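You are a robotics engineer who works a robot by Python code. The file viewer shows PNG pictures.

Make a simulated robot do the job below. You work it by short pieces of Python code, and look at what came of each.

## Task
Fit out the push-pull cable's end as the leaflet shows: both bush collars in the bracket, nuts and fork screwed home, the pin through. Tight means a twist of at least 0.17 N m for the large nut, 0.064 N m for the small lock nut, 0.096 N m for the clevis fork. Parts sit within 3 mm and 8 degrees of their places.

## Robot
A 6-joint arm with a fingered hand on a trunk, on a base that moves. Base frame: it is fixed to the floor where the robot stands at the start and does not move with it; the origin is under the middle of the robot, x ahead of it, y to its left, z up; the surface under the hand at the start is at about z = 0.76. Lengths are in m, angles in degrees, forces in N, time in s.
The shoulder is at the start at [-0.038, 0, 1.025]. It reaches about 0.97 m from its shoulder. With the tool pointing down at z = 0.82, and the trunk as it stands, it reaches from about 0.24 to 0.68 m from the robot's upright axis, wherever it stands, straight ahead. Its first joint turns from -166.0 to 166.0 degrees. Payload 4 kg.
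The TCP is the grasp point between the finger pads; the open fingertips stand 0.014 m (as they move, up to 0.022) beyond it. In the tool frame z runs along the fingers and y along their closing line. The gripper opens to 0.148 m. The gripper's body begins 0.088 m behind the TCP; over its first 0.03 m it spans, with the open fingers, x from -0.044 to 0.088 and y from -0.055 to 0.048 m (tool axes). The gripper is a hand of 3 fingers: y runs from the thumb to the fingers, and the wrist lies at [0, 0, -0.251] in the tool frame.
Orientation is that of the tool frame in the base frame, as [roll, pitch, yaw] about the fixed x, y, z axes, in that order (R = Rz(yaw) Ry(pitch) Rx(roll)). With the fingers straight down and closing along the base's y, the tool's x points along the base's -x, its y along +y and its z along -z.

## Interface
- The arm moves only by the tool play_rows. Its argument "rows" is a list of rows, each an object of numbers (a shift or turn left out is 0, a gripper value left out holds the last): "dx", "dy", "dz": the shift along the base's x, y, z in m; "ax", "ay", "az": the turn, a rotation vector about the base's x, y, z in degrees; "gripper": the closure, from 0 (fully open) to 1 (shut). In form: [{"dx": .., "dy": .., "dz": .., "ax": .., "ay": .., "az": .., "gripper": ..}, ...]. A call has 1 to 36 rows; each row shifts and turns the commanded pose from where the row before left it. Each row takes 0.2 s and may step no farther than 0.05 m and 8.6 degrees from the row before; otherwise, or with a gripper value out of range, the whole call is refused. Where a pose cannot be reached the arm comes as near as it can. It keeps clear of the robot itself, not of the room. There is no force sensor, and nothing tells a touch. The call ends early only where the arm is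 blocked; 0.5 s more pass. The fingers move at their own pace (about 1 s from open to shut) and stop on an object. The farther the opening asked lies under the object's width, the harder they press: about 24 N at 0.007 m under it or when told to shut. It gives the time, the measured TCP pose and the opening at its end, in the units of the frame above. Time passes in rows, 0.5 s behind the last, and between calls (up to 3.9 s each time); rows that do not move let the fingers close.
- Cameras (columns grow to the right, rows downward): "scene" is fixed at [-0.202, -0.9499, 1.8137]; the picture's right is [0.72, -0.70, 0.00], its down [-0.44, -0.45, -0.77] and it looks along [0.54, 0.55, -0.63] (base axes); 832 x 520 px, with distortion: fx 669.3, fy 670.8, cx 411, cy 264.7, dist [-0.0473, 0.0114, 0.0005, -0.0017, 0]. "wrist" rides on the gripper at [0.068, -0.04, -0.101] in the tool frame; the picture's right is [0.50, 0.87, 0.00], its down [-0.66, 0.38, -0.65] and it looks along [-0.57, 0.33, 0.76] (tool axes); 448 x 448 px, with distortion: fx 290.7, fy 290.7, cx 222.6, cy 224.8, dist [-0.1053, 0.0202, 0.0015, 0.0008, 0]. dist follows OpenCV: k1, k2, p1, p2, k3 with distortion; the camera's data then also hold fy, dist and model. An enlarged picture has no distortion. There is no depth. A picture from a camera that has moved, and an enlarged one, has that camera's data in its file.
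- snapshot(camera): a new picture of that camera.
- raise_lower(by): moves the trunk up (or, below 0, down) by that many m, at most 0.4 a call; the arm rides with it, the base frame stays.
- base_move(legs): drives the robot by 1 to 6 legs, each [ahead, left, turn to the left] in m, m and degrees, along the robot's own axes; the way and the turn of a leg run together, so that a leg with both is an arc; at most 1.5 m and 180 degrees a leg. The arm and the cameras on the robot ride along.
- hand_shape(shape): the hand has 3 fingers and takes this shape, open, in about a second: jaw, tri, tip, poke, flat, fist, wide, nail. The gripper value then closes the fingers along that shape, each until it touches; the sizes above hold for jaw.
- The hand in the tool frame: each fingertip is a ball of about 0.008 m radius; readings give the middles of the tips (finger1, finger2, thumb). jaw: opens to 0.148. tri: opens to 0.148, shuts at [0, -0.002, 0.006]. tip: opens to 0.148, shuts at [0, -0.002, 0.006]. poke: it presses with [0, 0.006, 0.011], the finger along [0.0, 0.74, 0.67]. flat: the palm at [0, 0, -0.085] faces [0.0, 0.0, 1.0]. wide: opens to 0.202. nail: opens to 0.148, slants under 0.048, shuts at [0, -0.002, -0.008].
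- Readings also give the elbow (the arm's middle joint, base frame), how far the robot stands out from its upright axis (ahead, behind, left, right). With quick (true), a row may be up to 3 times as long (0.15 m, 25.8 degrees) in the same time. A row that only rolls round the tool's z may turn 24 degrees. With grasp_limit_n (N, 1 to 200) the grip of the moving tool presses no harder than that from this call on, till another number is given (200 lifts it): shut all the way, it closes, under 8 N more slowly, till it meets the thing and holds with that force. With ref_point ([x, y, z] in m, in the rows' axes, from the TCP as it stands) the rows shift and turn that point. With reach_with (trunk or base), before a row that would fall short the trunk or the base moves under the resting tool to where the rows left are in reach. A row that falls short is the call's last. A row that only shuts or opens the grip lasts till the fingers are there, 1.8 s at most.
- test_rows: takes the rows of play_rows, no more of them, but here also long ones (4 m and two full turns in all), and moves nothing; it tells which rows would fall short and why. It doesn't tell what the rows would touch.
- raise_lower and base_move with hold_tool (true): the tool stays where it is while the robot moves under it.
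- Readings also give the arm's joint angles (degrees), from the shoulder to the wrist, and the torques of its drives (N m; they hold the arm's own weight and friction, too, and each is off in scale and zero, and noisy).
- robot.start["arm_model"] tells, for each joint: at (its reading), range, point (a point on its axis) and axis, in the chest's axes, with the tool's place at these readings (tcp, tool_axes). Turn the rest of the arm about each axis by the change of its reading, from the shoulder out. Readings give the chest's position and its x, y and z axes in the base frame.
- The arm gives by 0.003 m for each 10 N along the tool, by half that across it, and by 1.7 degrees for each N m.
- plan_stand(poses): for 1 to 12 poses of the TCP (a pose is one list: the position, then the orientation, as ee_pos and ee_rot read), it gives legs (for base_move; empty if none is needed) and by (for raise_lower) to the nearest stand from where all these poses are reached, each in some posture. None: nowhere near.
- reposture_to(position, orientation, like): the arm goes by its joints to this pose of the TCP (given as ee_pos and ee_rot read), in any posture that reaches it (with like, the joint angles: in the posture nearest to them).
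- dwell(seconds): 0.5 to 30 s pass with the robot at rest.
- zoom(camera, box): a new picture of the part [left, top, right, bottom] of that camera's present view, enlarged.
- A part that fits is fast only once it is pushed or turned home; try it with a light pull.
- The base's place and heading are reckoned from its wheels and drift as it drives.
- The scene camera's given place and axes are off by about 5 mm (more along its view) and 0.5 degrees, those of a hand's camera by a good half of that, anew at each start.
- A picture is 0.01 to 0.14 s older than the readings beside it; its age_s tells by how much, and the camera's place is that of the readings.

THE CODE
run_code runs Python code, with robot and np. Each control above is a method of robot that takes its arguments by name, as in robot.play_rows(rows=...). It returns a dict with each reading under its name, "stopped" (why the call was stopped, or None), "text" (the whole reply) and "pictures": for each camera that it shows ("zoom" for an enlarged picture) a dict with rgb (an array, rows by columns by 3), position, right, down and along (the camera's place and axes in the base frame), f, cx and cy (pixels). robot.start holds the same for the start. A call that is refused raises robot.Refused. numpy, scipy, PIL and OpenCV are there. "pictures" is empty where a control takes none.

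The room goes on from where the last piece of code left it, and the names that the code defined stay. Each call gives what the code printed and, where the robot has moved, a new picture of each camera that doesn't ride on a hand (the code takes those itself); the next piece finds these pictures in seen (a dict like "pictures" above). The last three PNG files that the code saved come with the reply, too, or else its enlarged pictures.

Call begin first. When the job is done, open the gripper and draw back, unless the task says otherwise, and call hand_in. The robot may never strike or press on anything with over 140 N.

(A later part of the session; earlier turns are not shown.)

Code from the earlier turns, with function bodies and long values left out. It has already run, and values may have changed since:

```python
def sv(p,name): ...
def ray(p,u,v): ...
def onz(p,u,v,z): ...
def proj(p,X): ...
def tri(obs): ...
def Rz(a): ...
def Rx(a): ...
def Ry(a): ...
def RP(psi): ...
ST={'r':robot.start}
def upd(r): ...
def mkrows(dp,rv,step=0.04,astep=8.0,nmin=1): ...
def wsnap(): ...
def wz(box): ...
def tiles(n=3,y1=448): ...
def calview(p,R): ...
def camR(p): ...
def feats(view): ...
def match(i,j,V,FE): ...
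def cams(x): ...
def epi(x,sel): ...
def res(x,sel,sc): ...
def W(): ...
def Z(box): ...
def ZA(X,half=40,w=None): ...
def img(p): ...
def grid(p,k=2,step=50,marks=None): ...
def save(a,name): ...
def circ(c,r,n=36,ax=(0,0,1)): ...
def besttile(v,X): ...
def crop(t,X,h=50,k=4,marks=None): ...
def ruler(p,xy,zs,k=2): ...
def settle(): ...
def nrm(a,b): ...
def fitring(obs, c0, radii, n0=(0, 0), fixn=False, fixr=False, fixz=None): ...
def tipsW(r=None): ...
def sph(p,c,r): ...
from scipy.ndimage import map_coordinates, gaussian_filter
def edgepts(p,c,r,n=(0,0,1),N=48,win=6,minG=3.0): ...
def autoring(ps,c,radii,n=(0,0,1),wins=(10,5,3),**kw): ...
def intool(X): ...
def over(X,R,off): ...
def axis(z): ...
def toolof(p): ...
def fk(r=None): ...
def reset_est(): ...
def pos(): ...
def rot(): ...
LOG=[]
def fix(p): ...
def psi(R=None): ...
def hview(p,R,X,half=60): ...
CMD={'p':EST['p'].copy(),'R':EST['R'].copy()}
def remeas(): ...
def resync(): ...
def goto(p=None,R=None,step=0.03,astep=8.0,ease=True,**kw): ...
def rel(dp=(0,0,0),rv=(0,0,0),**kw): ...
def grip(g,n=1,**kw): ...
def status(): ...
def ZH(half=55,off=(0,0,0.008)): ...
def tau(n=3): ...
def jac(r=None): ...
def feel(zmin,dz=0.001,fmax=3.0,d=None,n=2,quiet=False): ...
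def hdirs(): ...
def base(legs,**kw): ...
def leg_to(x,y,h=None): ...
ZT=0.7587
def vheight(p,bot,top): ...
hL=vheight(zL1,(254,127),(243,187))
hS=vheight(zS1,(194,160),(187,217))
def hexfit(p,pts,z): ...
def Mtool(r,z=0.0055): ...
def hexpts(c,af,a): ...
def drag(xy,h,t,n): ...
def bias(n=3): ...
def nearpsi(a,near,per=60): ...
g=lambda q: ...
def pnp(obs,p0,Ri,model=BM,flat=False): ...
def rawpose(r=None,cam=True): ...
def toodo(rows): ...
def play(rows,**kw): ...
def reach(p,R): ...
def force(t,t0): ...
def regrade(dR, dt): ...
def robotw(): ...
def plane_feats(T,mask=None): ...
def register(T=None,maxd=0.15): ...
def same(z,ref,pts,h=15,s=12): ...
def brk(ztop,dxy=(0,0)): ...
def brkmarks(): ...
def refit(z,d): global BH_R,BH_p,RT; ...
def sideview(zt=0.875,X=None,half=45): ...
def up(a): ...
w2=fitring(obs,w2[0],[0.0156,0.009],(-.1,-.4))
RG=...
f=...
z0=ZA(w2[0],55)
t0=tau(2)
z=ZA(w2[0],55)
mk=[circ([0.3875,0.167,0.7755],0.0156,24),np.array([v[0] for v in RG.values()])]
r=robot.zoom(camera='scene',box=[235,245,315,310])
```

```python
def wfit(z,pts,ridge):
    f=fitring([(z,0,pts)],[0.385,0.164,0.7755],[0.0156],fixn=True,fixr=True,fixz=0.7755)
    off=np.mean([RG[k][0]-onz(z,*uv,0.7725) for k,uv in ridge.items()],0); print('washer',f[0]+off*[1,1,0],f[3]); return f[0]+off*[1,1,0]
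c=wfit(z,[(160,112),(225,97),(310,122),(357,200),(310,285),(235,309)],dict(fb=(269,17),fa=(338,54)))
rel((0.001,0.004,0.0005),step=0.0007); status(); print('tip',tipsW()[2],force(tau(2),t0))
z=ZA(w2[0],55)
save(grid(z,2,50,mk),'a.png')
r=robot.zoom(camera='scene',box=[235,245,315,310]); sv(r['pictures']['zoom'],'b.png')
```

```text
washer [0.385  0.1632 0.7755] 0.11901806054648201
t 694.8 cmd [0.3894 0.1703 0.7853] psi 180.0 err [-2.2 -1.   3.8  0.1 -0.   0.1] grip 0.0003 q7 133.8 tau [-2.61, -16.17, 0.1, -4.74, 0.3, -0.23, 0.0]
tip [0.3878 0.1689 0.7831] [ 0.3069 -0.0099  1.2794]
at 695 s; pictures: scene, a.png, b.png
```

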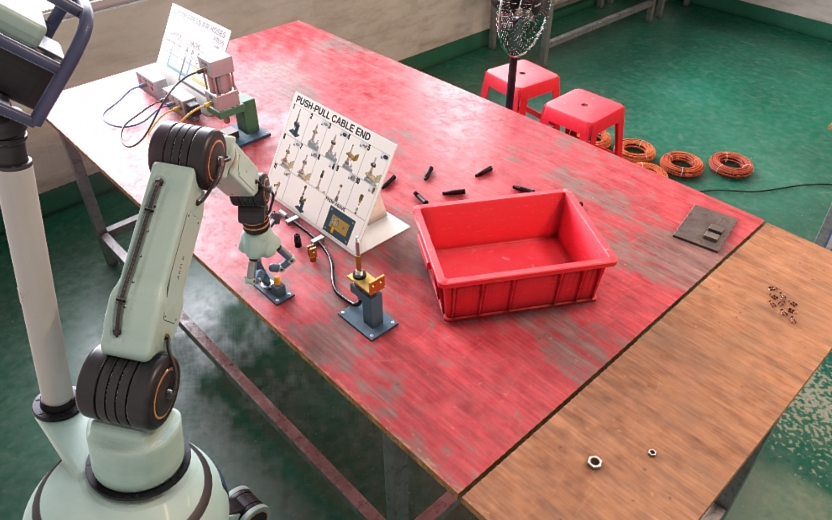

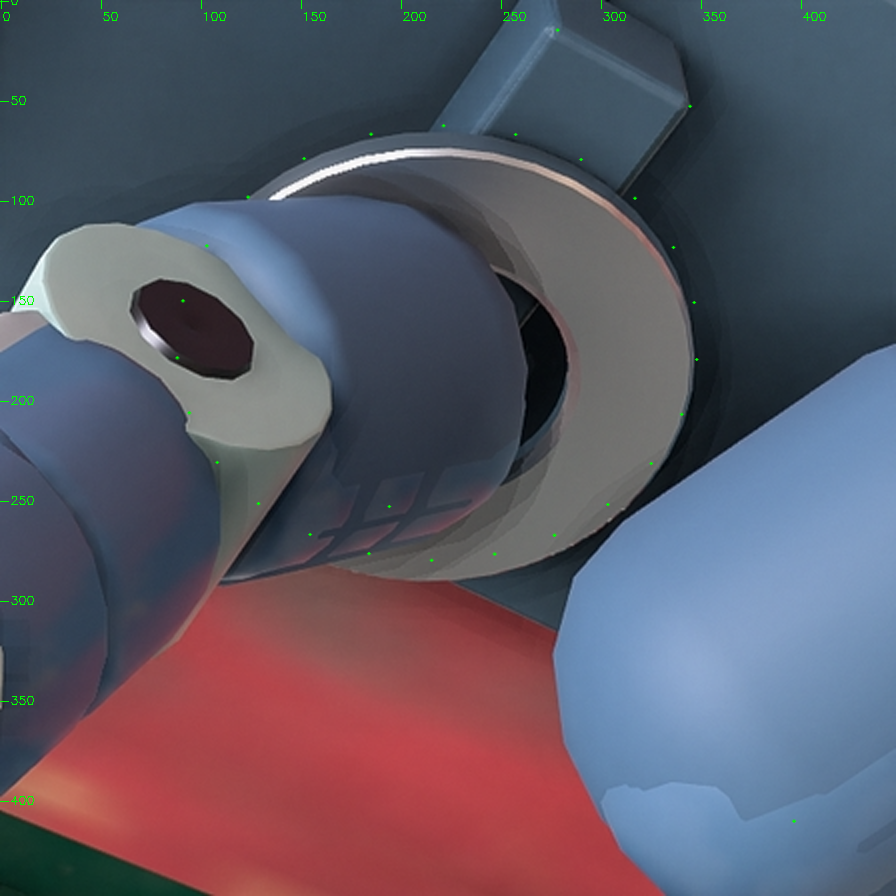

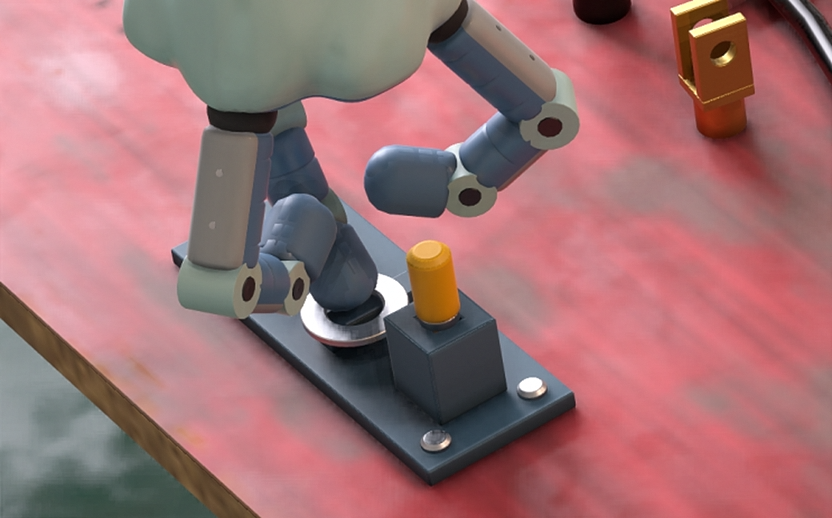

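```python
c=wfit(z,[(150,94),(215,78),(300,101),(345,180),(300,262),(215,290)],dict(fb=(276,15),fa=(343,52)))
rel((0.003,0.0,0.0),step=0.0007); status()
rel((-0.0005,-0.0005,0.008),step=0.001); rel((0,0,0.07),step=0.012)
upd(robot.hand_shape(shape='jaw')); grip(0.72,3)
goto(np.array([0.388,0.167,0.84])-bias(3),RP(-190),step=0.01); status()
z=ZA(np.array([0.388,0.167,0.7755]),50); save(grid(z,2,50,mk),'a.png')
r=robot.zoom(camera='scene',box=[235,245,315,310]); sv(r['pictures']['zoom'],'b.png')
```

```text
washer [0.3859 0.1661 0.7755] 0.11068121437841597
t 696.4 cmd [0.3924 0.1703 0.7853] psi 180.0 err [-2.2  0.6  4.9  0.2 -0.1  0.1] grip 0.0003 q7 133.5 tau [-1.76, -17.15, -0.07, -5.0, -0.07, -0.36, -0.04]
t 705.5 cmd [0.3908 0.1666 0.84  ] psi 170.0 err [-2.3 -0.6  2.9  0.2 -0.1  0.3] grip 0.0412 q7 142.5 tau [-1.76, -18.54, -0.05, -5.92, 0.14, 0.03, -0.12]
at 706 s; pictures: scene, a.png, b.png
```

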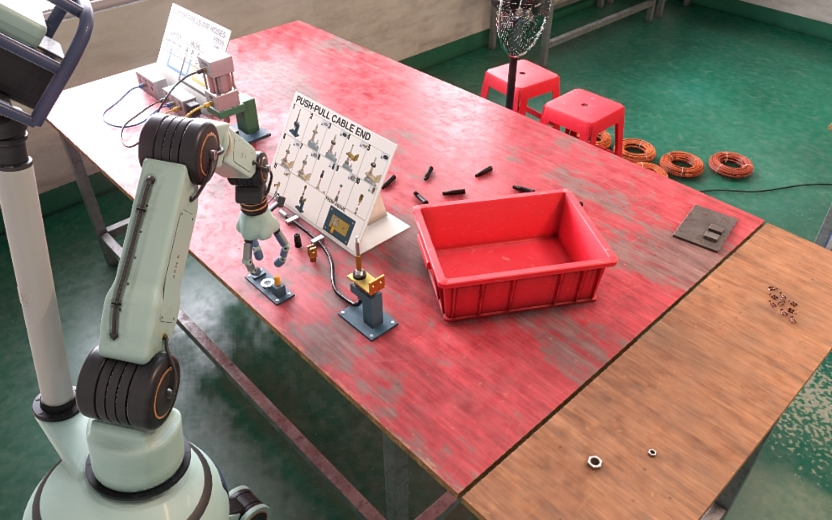

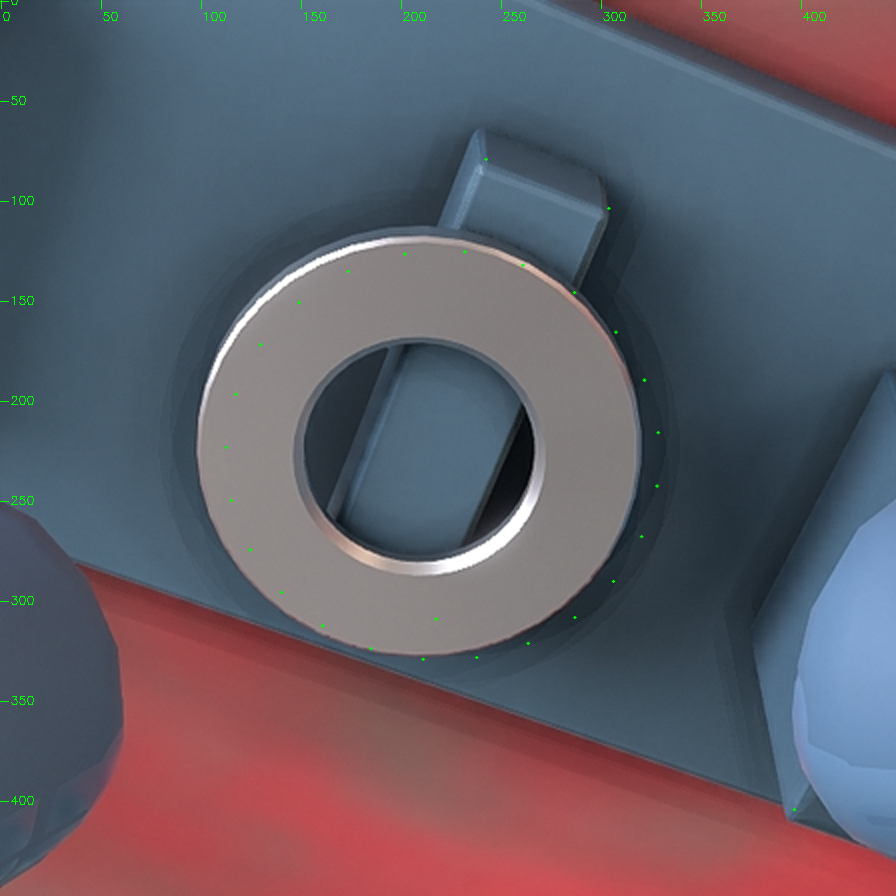

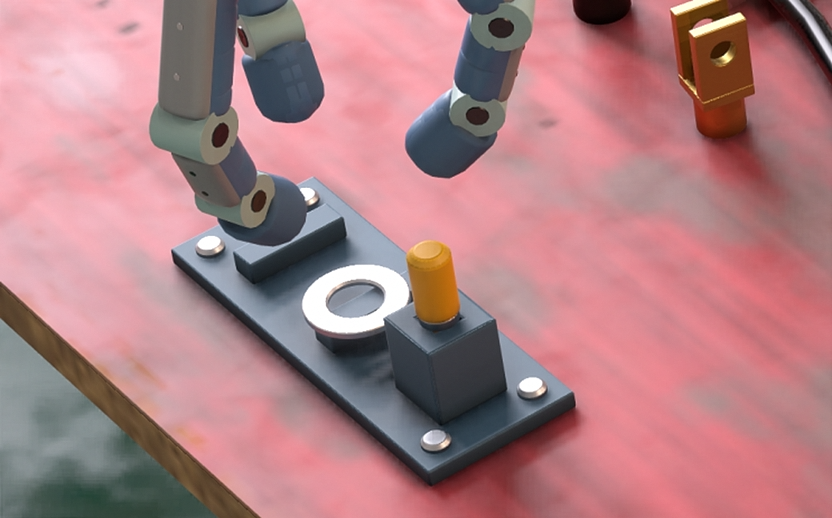

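```python
f=autoring([z],[0.3877,0.1685,0.7755],[0.0156,0.009],fixn=True,fixz=0.7755,wins=(8,4,3)); print(f); Xw=f[0]
grip(0.76,3)
goto(np.r_[Xw[:2],0.80]-bias(3),RP(-195),step=0.008); status(); print(ST['r']['fingertips'])
goto(np.r_[Xw[:2],0.788]-bias(3),RP(-195),step=0.004); status()
z=ZA(Xw,55); f=autoring([z],Xw,[0.0156,0.009],fixn=True,fixz=0.7755,wins=(12,5,3)); print(f,intool(f[0]))
d=f[0]-pos(); rel((d[0]*0.8,d[1]*0.8,-0.004),step=0.003)
feel(0.776,fmax=1.5)
z=ZA(Xw,55); save(grid(z,2,50),'a.png')
r=robot.zoom(camera='scene',box=[235,245,315,310]); sv(r['pictures']['zoom'],'b.png')
```

```text
(array([0.3877, 0.1689, 0.7755]), array([0., 0., 1.]), array([0.0159, 0.0083]), 0.1120284936333963)
t 708.6 cmd [0.3902 0.1692 0.8   ] psi 165.0 err [-1.9 -1.3  2.1  0.1  0.1  0.3] grip 0.0364 q7 148.1 tau [-1.64, -19.33, -0.07, -5.56, 0.03, -0.07, -0.06]
[[0.0225, 0.0122, 0.0048], [-0.0226, 0.0122, 0.0045], [0.0005, -0.0268, 0.0054]]
t 709.7 cmd [0.3899 0.1697 0.788 ] psi 165.0 err [-2.7 -1.6  1.6  0.1  0.2  0.3] grip 0.0364 q7 148.4 tau [-1.62, -19.48, 0.02, -5.4, 0.04, -0.05, -0.01]
(array([0.3886, 0.169 , 0.7755]), array([0., 0., 1.]), array([0.016 , 0.0084]), 0.16250423287739735) [ 0.0012 -0.0012  0.0141]
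  z 0.7830 err [-3.2 -0.8  3.4] F [0.1 0.  0.5] grip 0.0364
  z 0.7820 err [-2.9 -0.9  2.3] F [ 0.1 -0.1  0.3] grip 0.0364
  z 0.7810 err [-3.3 -0.4  2.2] F [ 0.1 -0.1  0.1] grip 0.0364
  z 0.7800 err [-2.4 -1.2  1.9] F [0.  0.  0.5] grip 0.0364
  z 0.7790 err [-2.5 -1.1  1.9] F [0.4 0.1 1.1] grip 0.0364
  z 0.7780 err [-2.6 -1.1  2.7] F [0.6 0.1 2.5] grip 0.0367
at 716 s; pictures: scene, a.png, b.png
```

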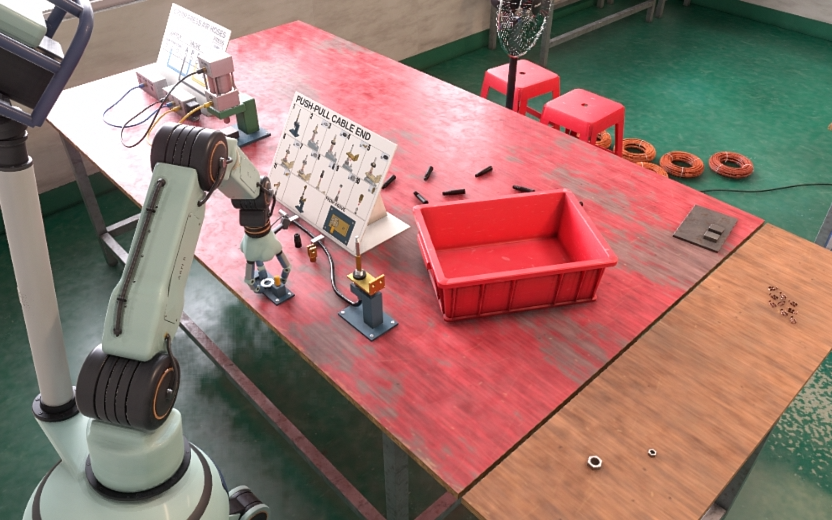

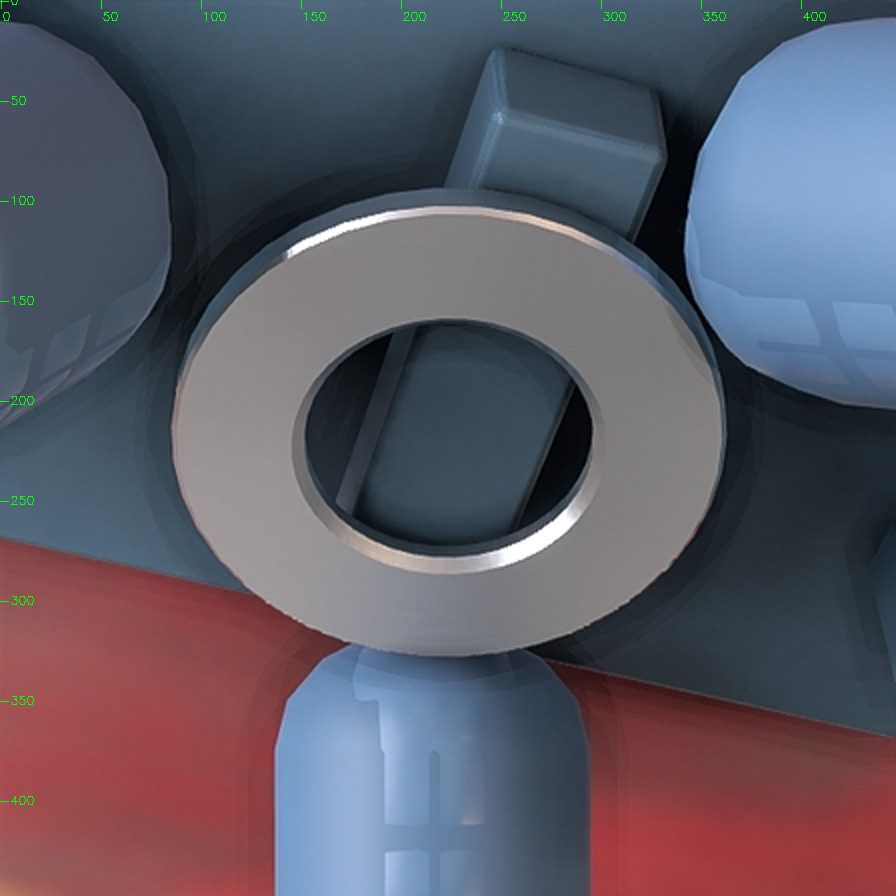

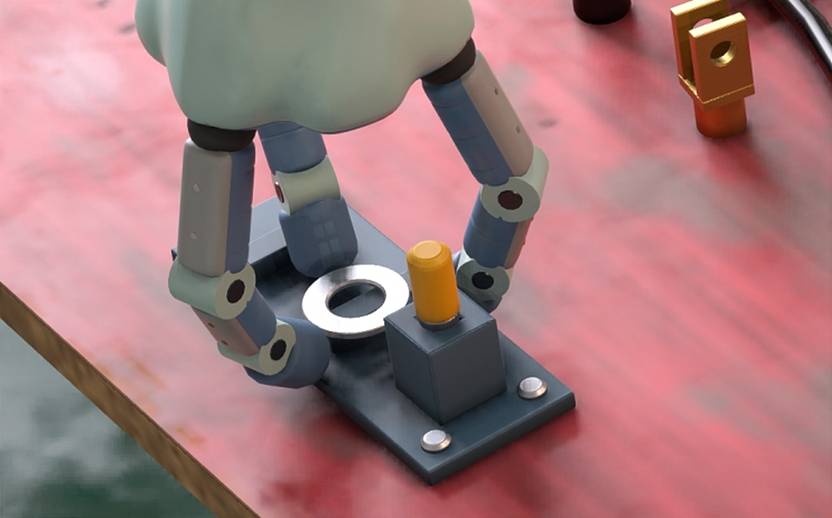

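```python
rel((0,0,0.0007)); r=grip(1.0,4,grasp_limit_n=6); status(); print(r['fingertips'])
z0=ZH(55,(0,0,0.005))
rel((0,0,0.016),step=0.003); rel((0,0,0.05),step=0.012); status(); print(ST['r']['fingertips'])
z=ZH(55,(0,0,0.005)); save(np.hstack([grid(q,2,50) for q in (z0,z)]),'a.png')
```

```text
t 718.2 cmd [0.391  0.1704 0.7787] psi 165.0 err [-2.4  0.5  2.8  0.1  0.   0.3] grip 0.0266 q7 148.6 tau [-1.93, -18.14, 0.05, -4.64, 0.17, 0.18, -0.02]
[[0.0193, 0.0107, 0.006], [-0.0188, 0.0112, 0.0052], [0.0005, -0.02, 0.0062]]
t 721.4 cmd [0.391  0.1704 0.8447] psi 165.0 err [-2.  -0.   3.5  0.1  0.1  0.4] grip 0.0266 q7 147.7 tau [-1.97, -17.98, -0.03, -6.33, 0.14, 0.09, -0.06]
[[0.0193, 0.0107, 0.006], [-0.0188, 0.0112, 0.0052], [0.0005, -0.02, 0.0062]]
at 721 s; pictures: scene, a.png
```

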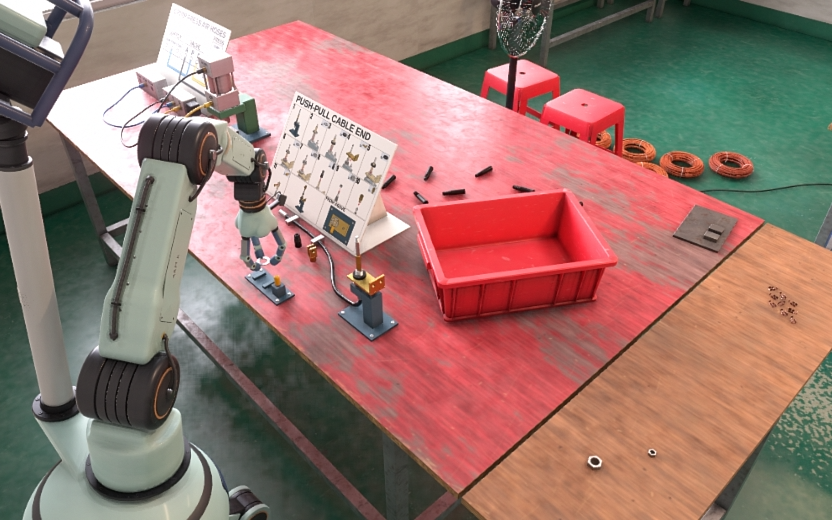

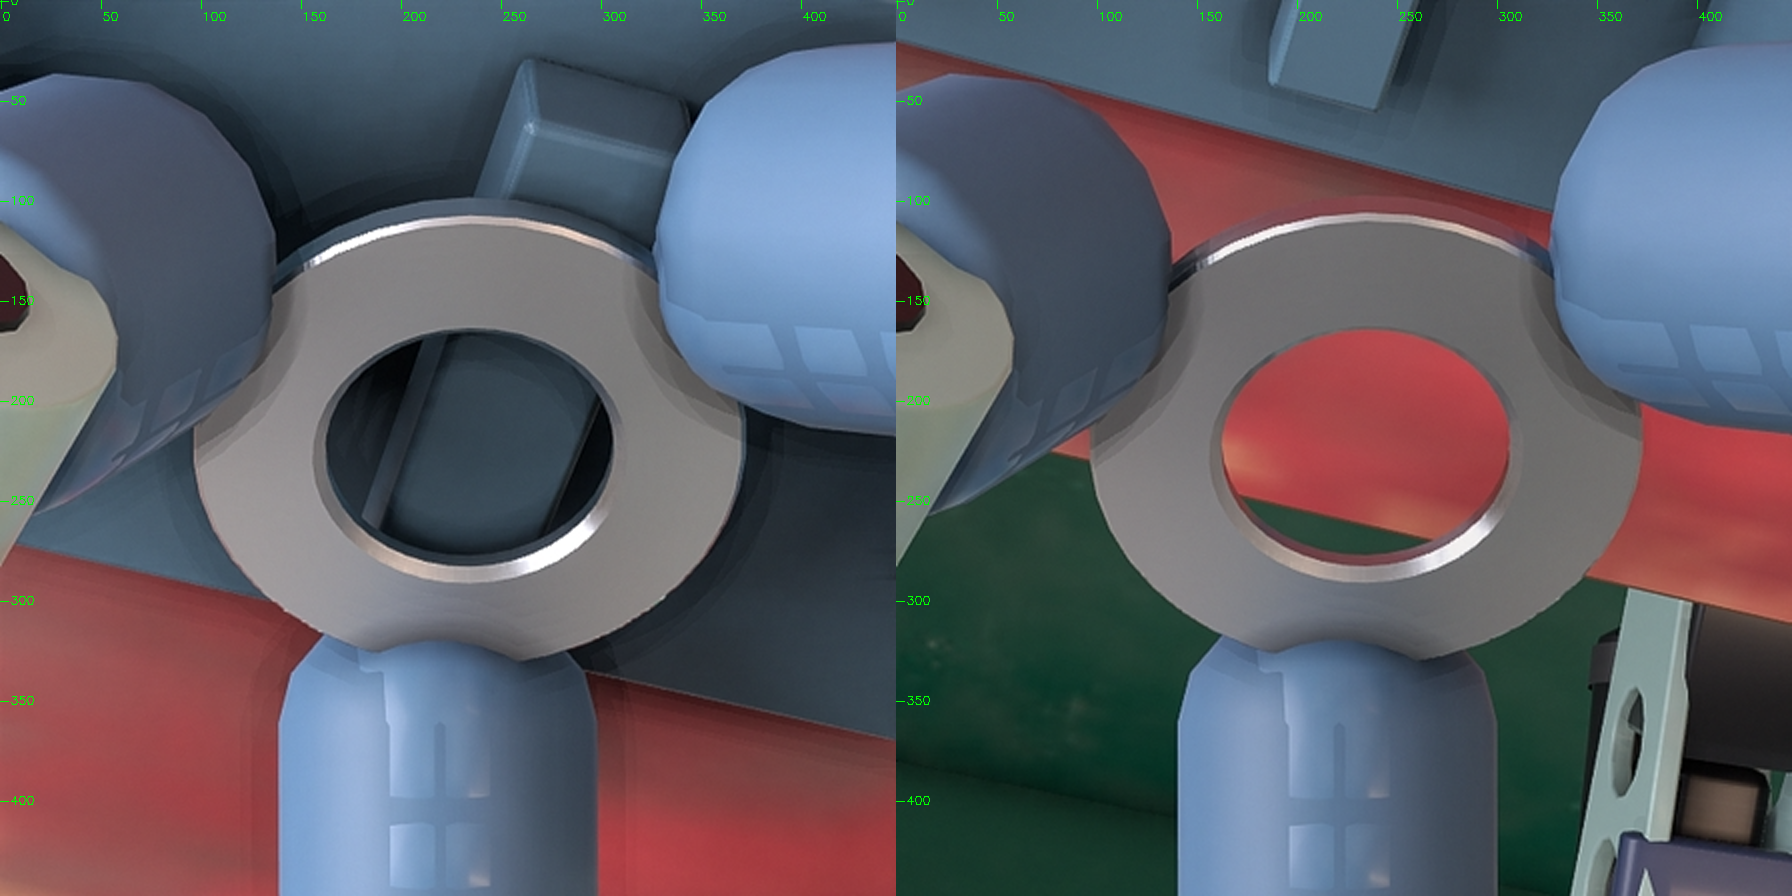

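```python
f=fitring([(z,0,[(98,222),(372,222),(236,110)]),(z,1,[(157,228),(313,226),(235,163),(234,291)])],pos()-[0,0,0.005],[0.0156,0.009],fixn=True,fixz=pos()[2]-0.0055); print(f,intool(f[0]))
held=intool(f[0])
def bias(n=3): return np.mean([l[:3] for l in LOG[-n:]],0)/1000
goto((0.39,0.15,1.03),RP(-120),step=0.025); R=RP(-60)
goto(over(axis(1.015),R,held),R,step=0.02); status()
goto(over(axis(0.998),R,held)-bias(1),R,step=0.005); status()
goto(over(axis(0.96),R,held)-bias(2),R,step=0.006); status()
goto(over(axis(0.904),R,held)-bias(3),R,step=0.006); status()
z=ZH(60,(0,0,0.012))
save(grid(z,2,50,[circ(pos()+rot()@held,0.009,24),circ(axis(0.895),0.0068,24),circ(axis(0.8835),0.0148,36),circ(axis(0.9335),0.0057,24)]),'a.png')
```

```text
(array([0.3885, 0.1691, 0.8427]), array([0., 0., 1.]), array([0.0157, 0.009 ]), 0.04551610294520936) [-0.0001  0.0013  0.0055]
t 727.5 cmd [ 0.4856 -0.064   1.0205] psi -60.0 err [-2.2  1.1  2.4 -0.2  0.   0. ] grip 0.026 q7 -18.7 tau [-0.96, -17.04, 0.26, -6.88, 0.02, 0.0, -0.01]
t 728.6 cmd [ 0.4878 -0.0651  1.0011] psi -60.0 err [-1.4  1.2  1.2 -0.2  0.  -0.1] grip 0.026 q7 -18.8 tau [-0.11, -17.22, 0.14, -6.72, 0.08, 0.0, -0.06]
t 730.5 cmd [ 0.4874 -0.0651  0.9637] psi -60.0 err [-2.4  0.6  2.7 -0.2  0.  -0. ] grip 0.026 q7 -18.7 tau [-0.51, -16.63, 0.04, -6.94, 0.04, 0.02, -0.03]
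t 732.8 cmd [ 0.4876 -0.0649  0.9074] psi -60.0 err [-2.6  0.6  2.3 -0.2  0.  -0.1] grip 0.026 q7 -18.5 tau [-0.15, -18.01, 0.26, -6.19, 0.1, 0.0, -0.05]
at 733 s; pictures: scene, a.png
```

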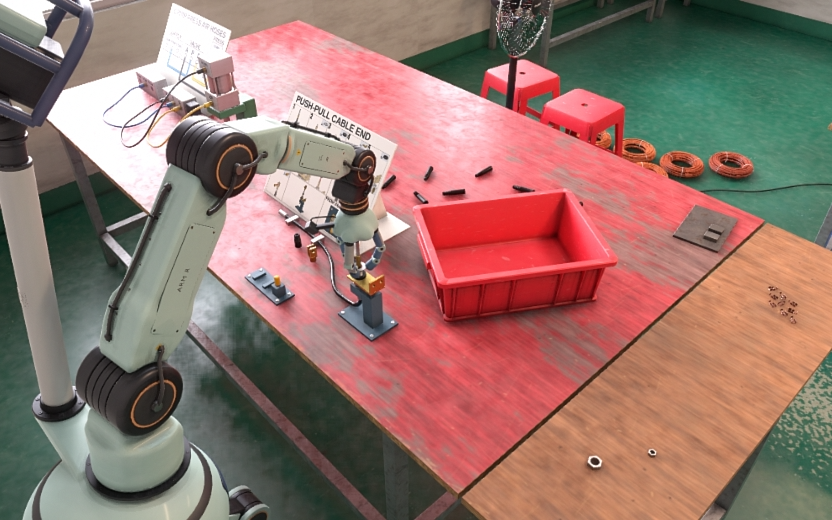

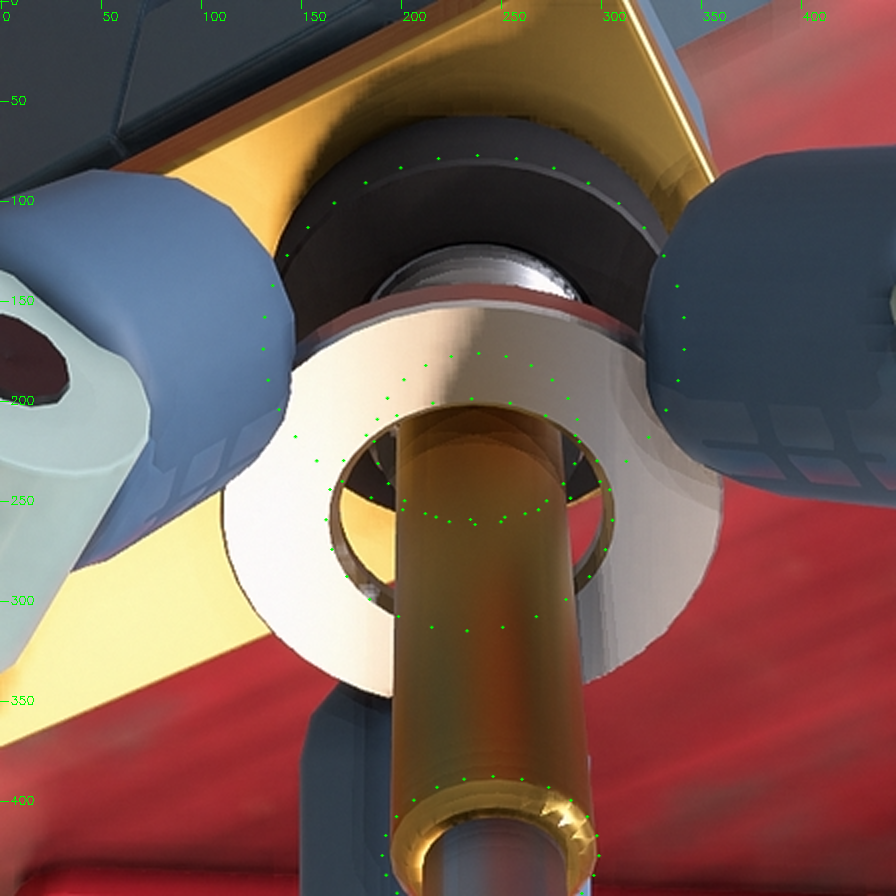

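```python
rt,al=hdirs(); rel(0.0006*rt+0.0008*al+[0,0,-0.004],step=0.002); status()
feel(0.8975-0.0023,fmax=2.0)
z0=ZH(60,(0,0,0.008))
grip(0.72,4); status()
rel((0,0,0.025),step=0.005)
z=ZA(axis(0.888),55)
save(np.hstack([grid(z0,2,50),grid(z,2,50,[circ(axis(0.8863),0.0156,36)])]),'a.png')
```

```text
t 733.7 cmd [ 0.4886 -0.0648  0.9034] psi -60.0 err [-2.8  1.3  2.6 -0.2 -0.  -0.1] grip 0.0282 q7 -18.4 tau [-0.28, -17.77, -0.14, -6.28, 0.1, 0.06, 0.0]
  z 0.9024 err [-3.1  2.2  2.9] F [-0.1  0.1 -0.2] grip 0.0282
  z 0.9014 err [-2.9  0.9  2.7] F [ 0.1  0.1 -0.2] grip 0.0273
  z 0.9004 err [-3.   1.7  3.1] F [-0.2 -0.   0.1] grip 0.0273
  z 0.8994 err [-3.   1.1  2.4] F [-0.1  0.1 -0. ] grip 0.0273
  z 0.8984 err [-2.9  0.1  2.2] F [ 0.   0.  -0.3] grip 0.0274
  z 0.8974 err [-3.   0.1  3.3] F [ 0.1  0.1 -0.1] grip 0.0274
  z 0.8964 err [-2.8  0.6  3.3] F [-0.1  0.2 -0.1] grip 0.0274
  z 0.8954 err [-2.8  0.6  3.3] F [-0.8  1.2  0.3] grip 0.0279
  z 0.8952 err [-2.7  0.8  3.9] F [-0.5  0.8  0.4] grip 0.0279
t 743.6 cmd [ 0.4886 -0.0648  0.8952] psi -60.0 err [-2.5  0.8  2.5 -0.2  0.  -0. ] grip 0.041 q7 -18.5 tau [-0.31, -17.78, 0.23, -6.28, 0.11, 0.09, -0.05]
at 745 s; pictures: scene, a.png
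```

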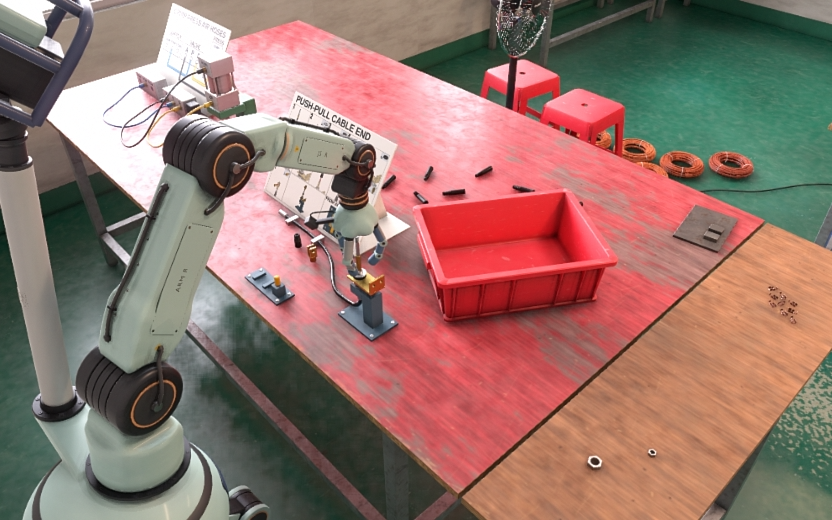

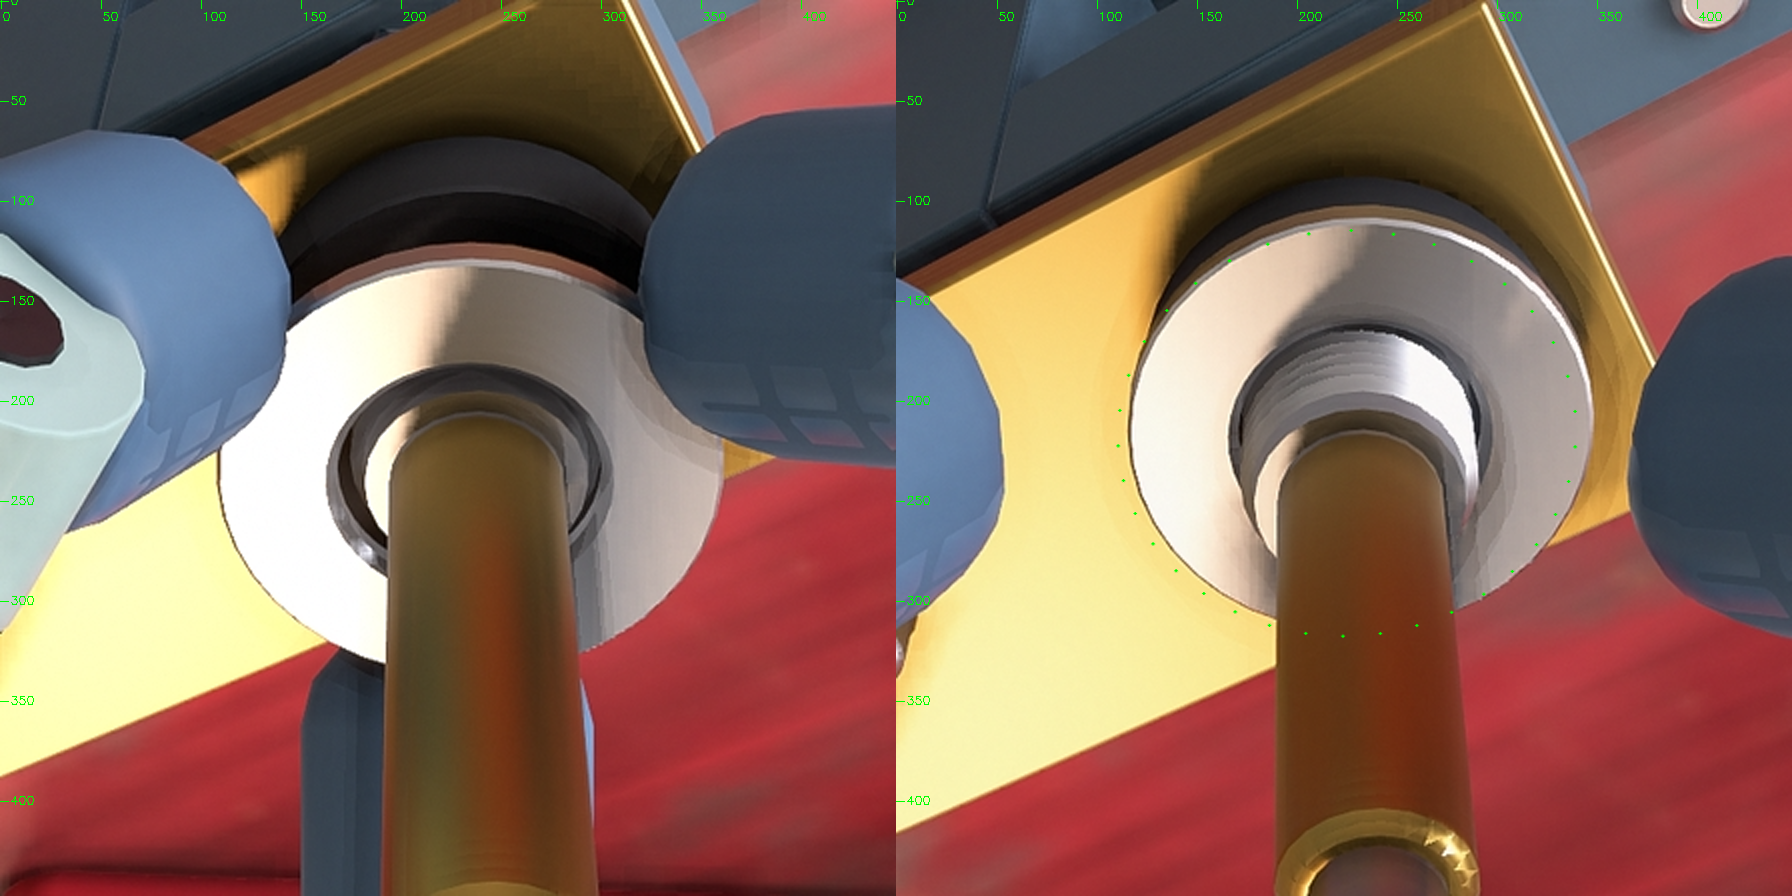

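```python
rel((0,0,0.105),step=0.015); grip(0,2)
z=sideview(0.885,X=axis(0.886),half=35); save(up(grid(z,2,0)),'a.png'); SV_W2=z
goto((0.335,-0.17,1.05)); goto((0.38,-0.25,1.05),RP(-60))
def base(legs,**kw):
    r=upd(robot.base_move(legs=legs,**kw)); resync(); LOG.append(np.zeros(6)); print('base',np.round(robotw()[0],4),round(robotw()[1],1),r['stopped']); return r
def legw(x,y,h=None):
    (bx,by),bh=robotw(); d=Rz(-bh)[:2,:2]@np.array([x-bx,y-by]); legs=[[float(d[0]),float(d[1]),0.0]]
    if h is not None: legs.append([0,0,float((h-bh+180)%360-180)])
    return legs
base(legw(-0.012,-0.62))
goto((0.56,-0.70,0.90),RP(-60)); upd(robot.hand_shape(shape='nail')); grip(0.82,3); status()
w=W(); save(grid(w,2,50),'b.png')
```

```text
base [-0.0142 -0.6245] 0.7 None
t 767.1 cmd [ 0.56 -0.7   0.9 ] psi -60.0 err [ 0.8 -2.  -0.6  0.2  0.  -0.1] grip 0.0263 q7 -38.3 tau [0.69, -20.86, 0.01, -6.64, 0.15, 0.07, -0.08]
at 767 s; pictures: scene, a.png, b.png
```

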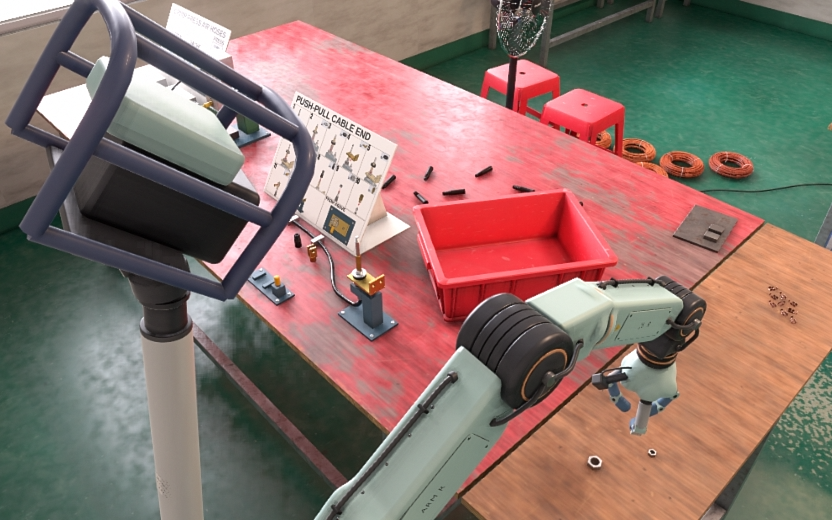

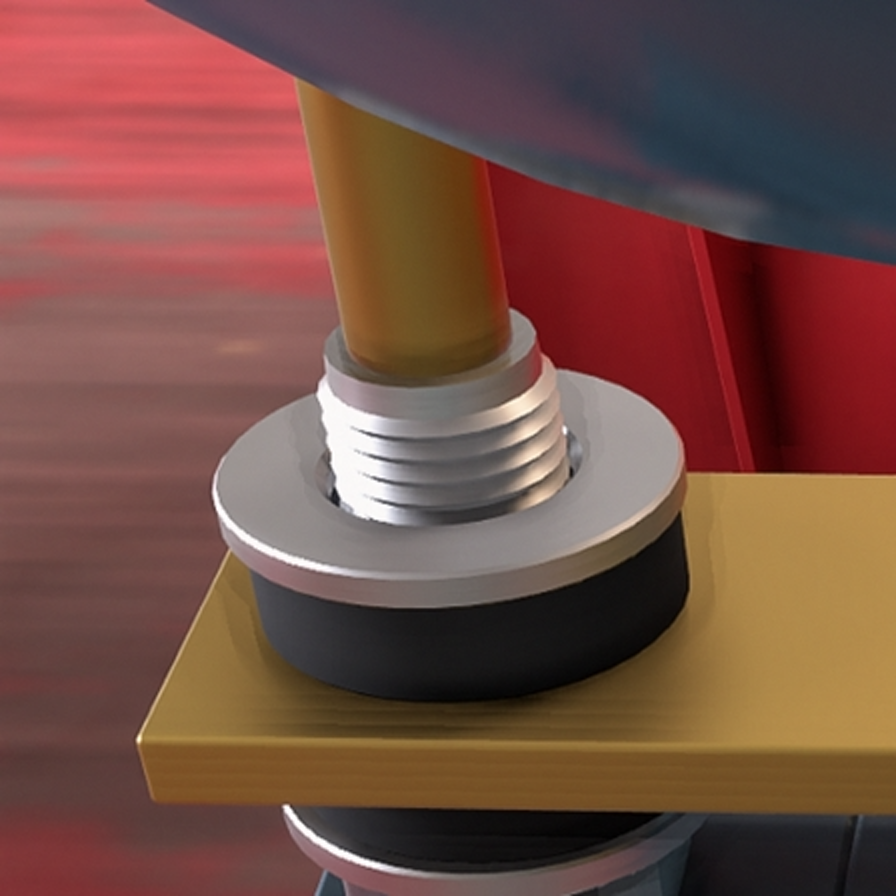

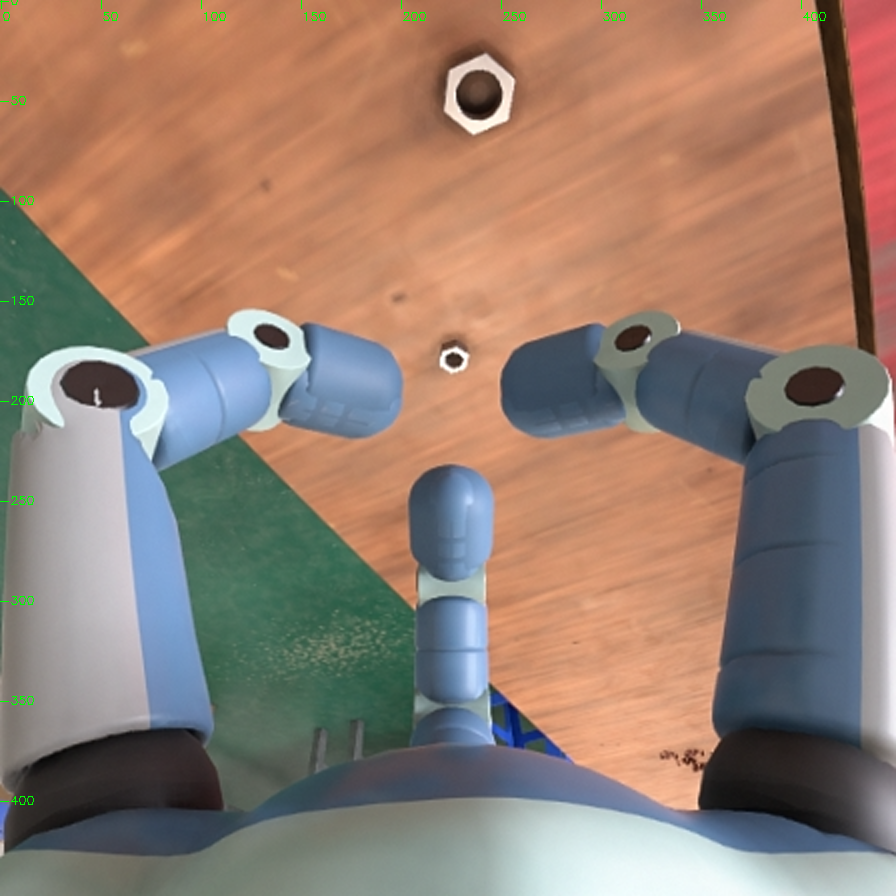

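```python
from scipy.optimize import minimize
def hexauto(p,c0,af,rh,span=0.003,freez=False):
    a=gaussian_filter(img(p).astype(float),(1.0,1.0,0)); gy,gx=np.gradient(a,axis=(0,1))
    def outline(c,ang):
        H=hexpts(c,af,ang); s=np.linspace(0.12,0.88,8)[:,None]
        P=np.concatenate([H[k]+(H[(k+1)%6]-H[k])*s for k in range(6)]); Tn=np.concatenate([np.tile(H[(k+1)%6]-H[k],(8,1)) for k in range(6)])
        C=circ(c,rh,24); return np.r_[P,C],np.r_[Tn,np.roll(C,-1,0)-np.roll(C,1,0)]
    def score(x,gx,gy):
        P,Tn=outline(np.array(c0)+[x[0]/1000,x[1]/1000,0],x[2]); uv=proj(p,P); t=proj(p,P+Tn*0.01)-uv; n=np.c_[t[:,1],-t[:,0]]; n/=np.linalg.norm(n,axis=1)[:,None]
        v=np.stack([map_coordinates(gx[:,:,k],[uv[:,1],uv[:,0]],order=1,mode='constant')*n[:,0]+map_coordinates(gy[:,:,k],[uv[:,1],uv[:,0]],order=1,mode='constant')*n[:,1] for k in range(3)],1)
        return -np.sqrt(np.linalg.norm(v,axis=1)).mean()
    gxb,gyb=gaussian_filter(gx,(2.5,2.5,0)),gaussian_filter(gy,(2.5,2.5,0)); gr=np.arange(-span*1000,span*1000+.01,0.75)
    cand=sorted((score((i,j,an),gxb,gyb),i,j,an) for i in gr for j in gr for an in range(0,60,10))[:5]
    best=min((minimize(score,c[1:],args=(gx,gy),method='Nelder-Mead',options=dict(initial_simplex=np.array(c[1:])+np.r_[[[0,0,0]],np.diag([.3,.3,3])],xatol=.02,fatol=1e-3)) for c in cand),key=lambda s:s.fun)
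    return np.array(c0)+[best.x[0]/1000,best.x[1]/1000,0],af,best.x[2]%60
XS=onz(w,227,180,ZT+hS); XL=onz(w,240,47,ZT+hL); print(XS,XL,reach(np.r_[XS[:2],0.758],RP(-60)))
goto(np.r_[XS[:2],0.80]-bias(1),step=0.02); status()
z=ZA(XS,40); NS3=hexauto(z,XS,0.0126,0.0042); print(NS3)
save(grid(z,2,50,[hexpts(*NS3)]),'a.png')
```

```text
[ 0.6213 -0.7332  0.7663] [ 0.5269 -0.6695  0.7685] every row is in reach
t 769.4 cmd [ 0.6205 -0.7312  0.8006] psi -60.0 err [ 2.  -1.9 -1.9  0.2  0.  -0.1] grip 0.0266 q7 -40.0 tau [0.92, -24.28, -0.39, -6.24, 0.07, 0.01, -0.01]
(array([ 0.6212, -0.7344,  0.7663]), 0.0126, np.float64(21.015336985436203))
at 769 s; pictures: scene, a.png
```

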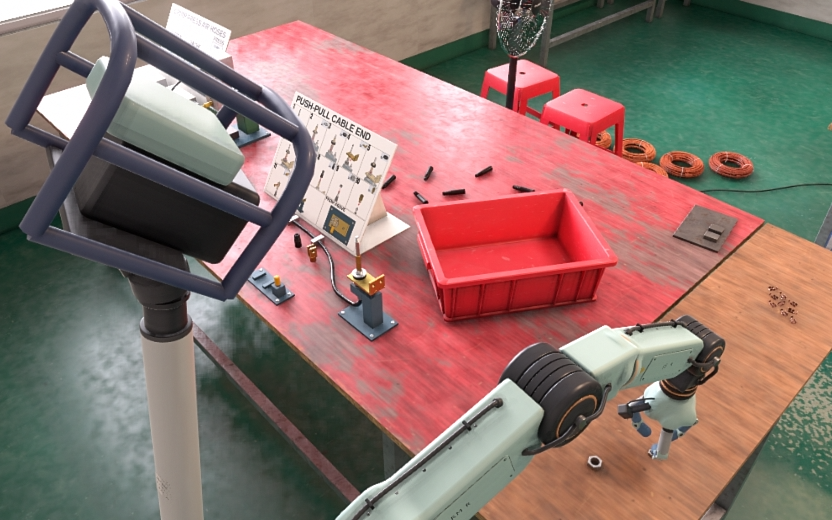

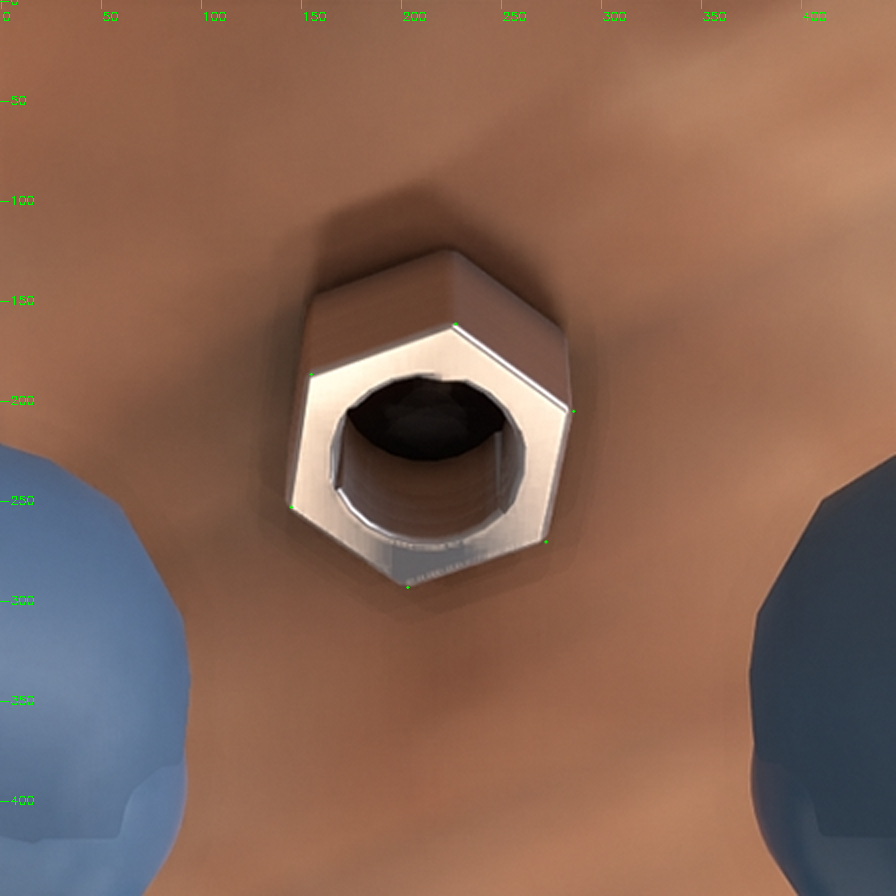

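```python
def picknut(N,rh,ztouch,near=-60,force_=5,up=0.0005):
    ps=nearpsi(N[2],near); c=N[0]
    goto(np.r_[c[:2],ztouch+0.018]-bias(2),RP(ps),step=0.008,astep=6)
    z=ZA(c,45); N=hexauto(z,c,N[1],rh); d=N[0]-pos(); ps=nearpsi(N[2],ps); print('offset',np.round(d*1000,1),'psi',ps)
    goto(CMD['p']+[d[0],d[1],-0.014],RP(ps),step=0.004)
    ok=feel(CMD['p'][2]-0.01,fmax=2.0,quiet=True); print('touch',ok,pos())
    rel((0,0,up)); r=grip(1.0,4,grasp_limit_n=force_); zg=pos()[2]; print(r['grip_width'],r['fingertips'])
    rel((0,0,0.012),step=0.004); rel((0,0,0.018),step=0.008); print(ST['r']['grip_width'],ST['r']['fingertips'])
    return zg
def putdown(xy,R,ztouch,gopen):
    goto(np.r_[xy,ztouch+0.03],R,step=0.018,astep=4); goto(np.r_[xy,ztouch+0.004]-bias(1)*[0,0,1],step=0.006)
    ok=feel(CMD['p'][2]-0.012,fmax=1.8,quiet=True); print('touch',ok,pos()); grip(gopen,3); X=pos(); rel((0,0,0.035),step=0.007); return X
zg=picknut(NS3,0.0042,0.7595)
z0=ZH(45,(0,0,-0.005))
assert ST['r']['grip_width']>0.008
goto((0.56,-0.60,0.80),step=0.018)
XS=putdown((0.43,-0.29),RP(-30),0.7595,0.82)
z1=ZA(XS+[0,0,0.006],45); save(np.hstack([grid(q,1.5,50) for q in (z0,z1)]),'a.png')
rel((0,0,0.04),step=0.02)
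```

```text
offset [  1.9   1.1 -11.5] psi -38.594247473121
touch True [ 0.6219 -0.7333  0.7596]
0.0114 [[0.01, 0.0056, -0.0084], [-0.0116, 0.006, -0.0094], [-0.0002, -0.0126, -0.009]]
0.0113 [[0.01, 0.0056, -0.0084], [-0.0116, 0.006, -0.0094], [-0.0012, -0.014, -0.0085]]
touch True [ 0.4296 -0.2913  0.7586]
at 801 s; pictures: scene, a.png
```

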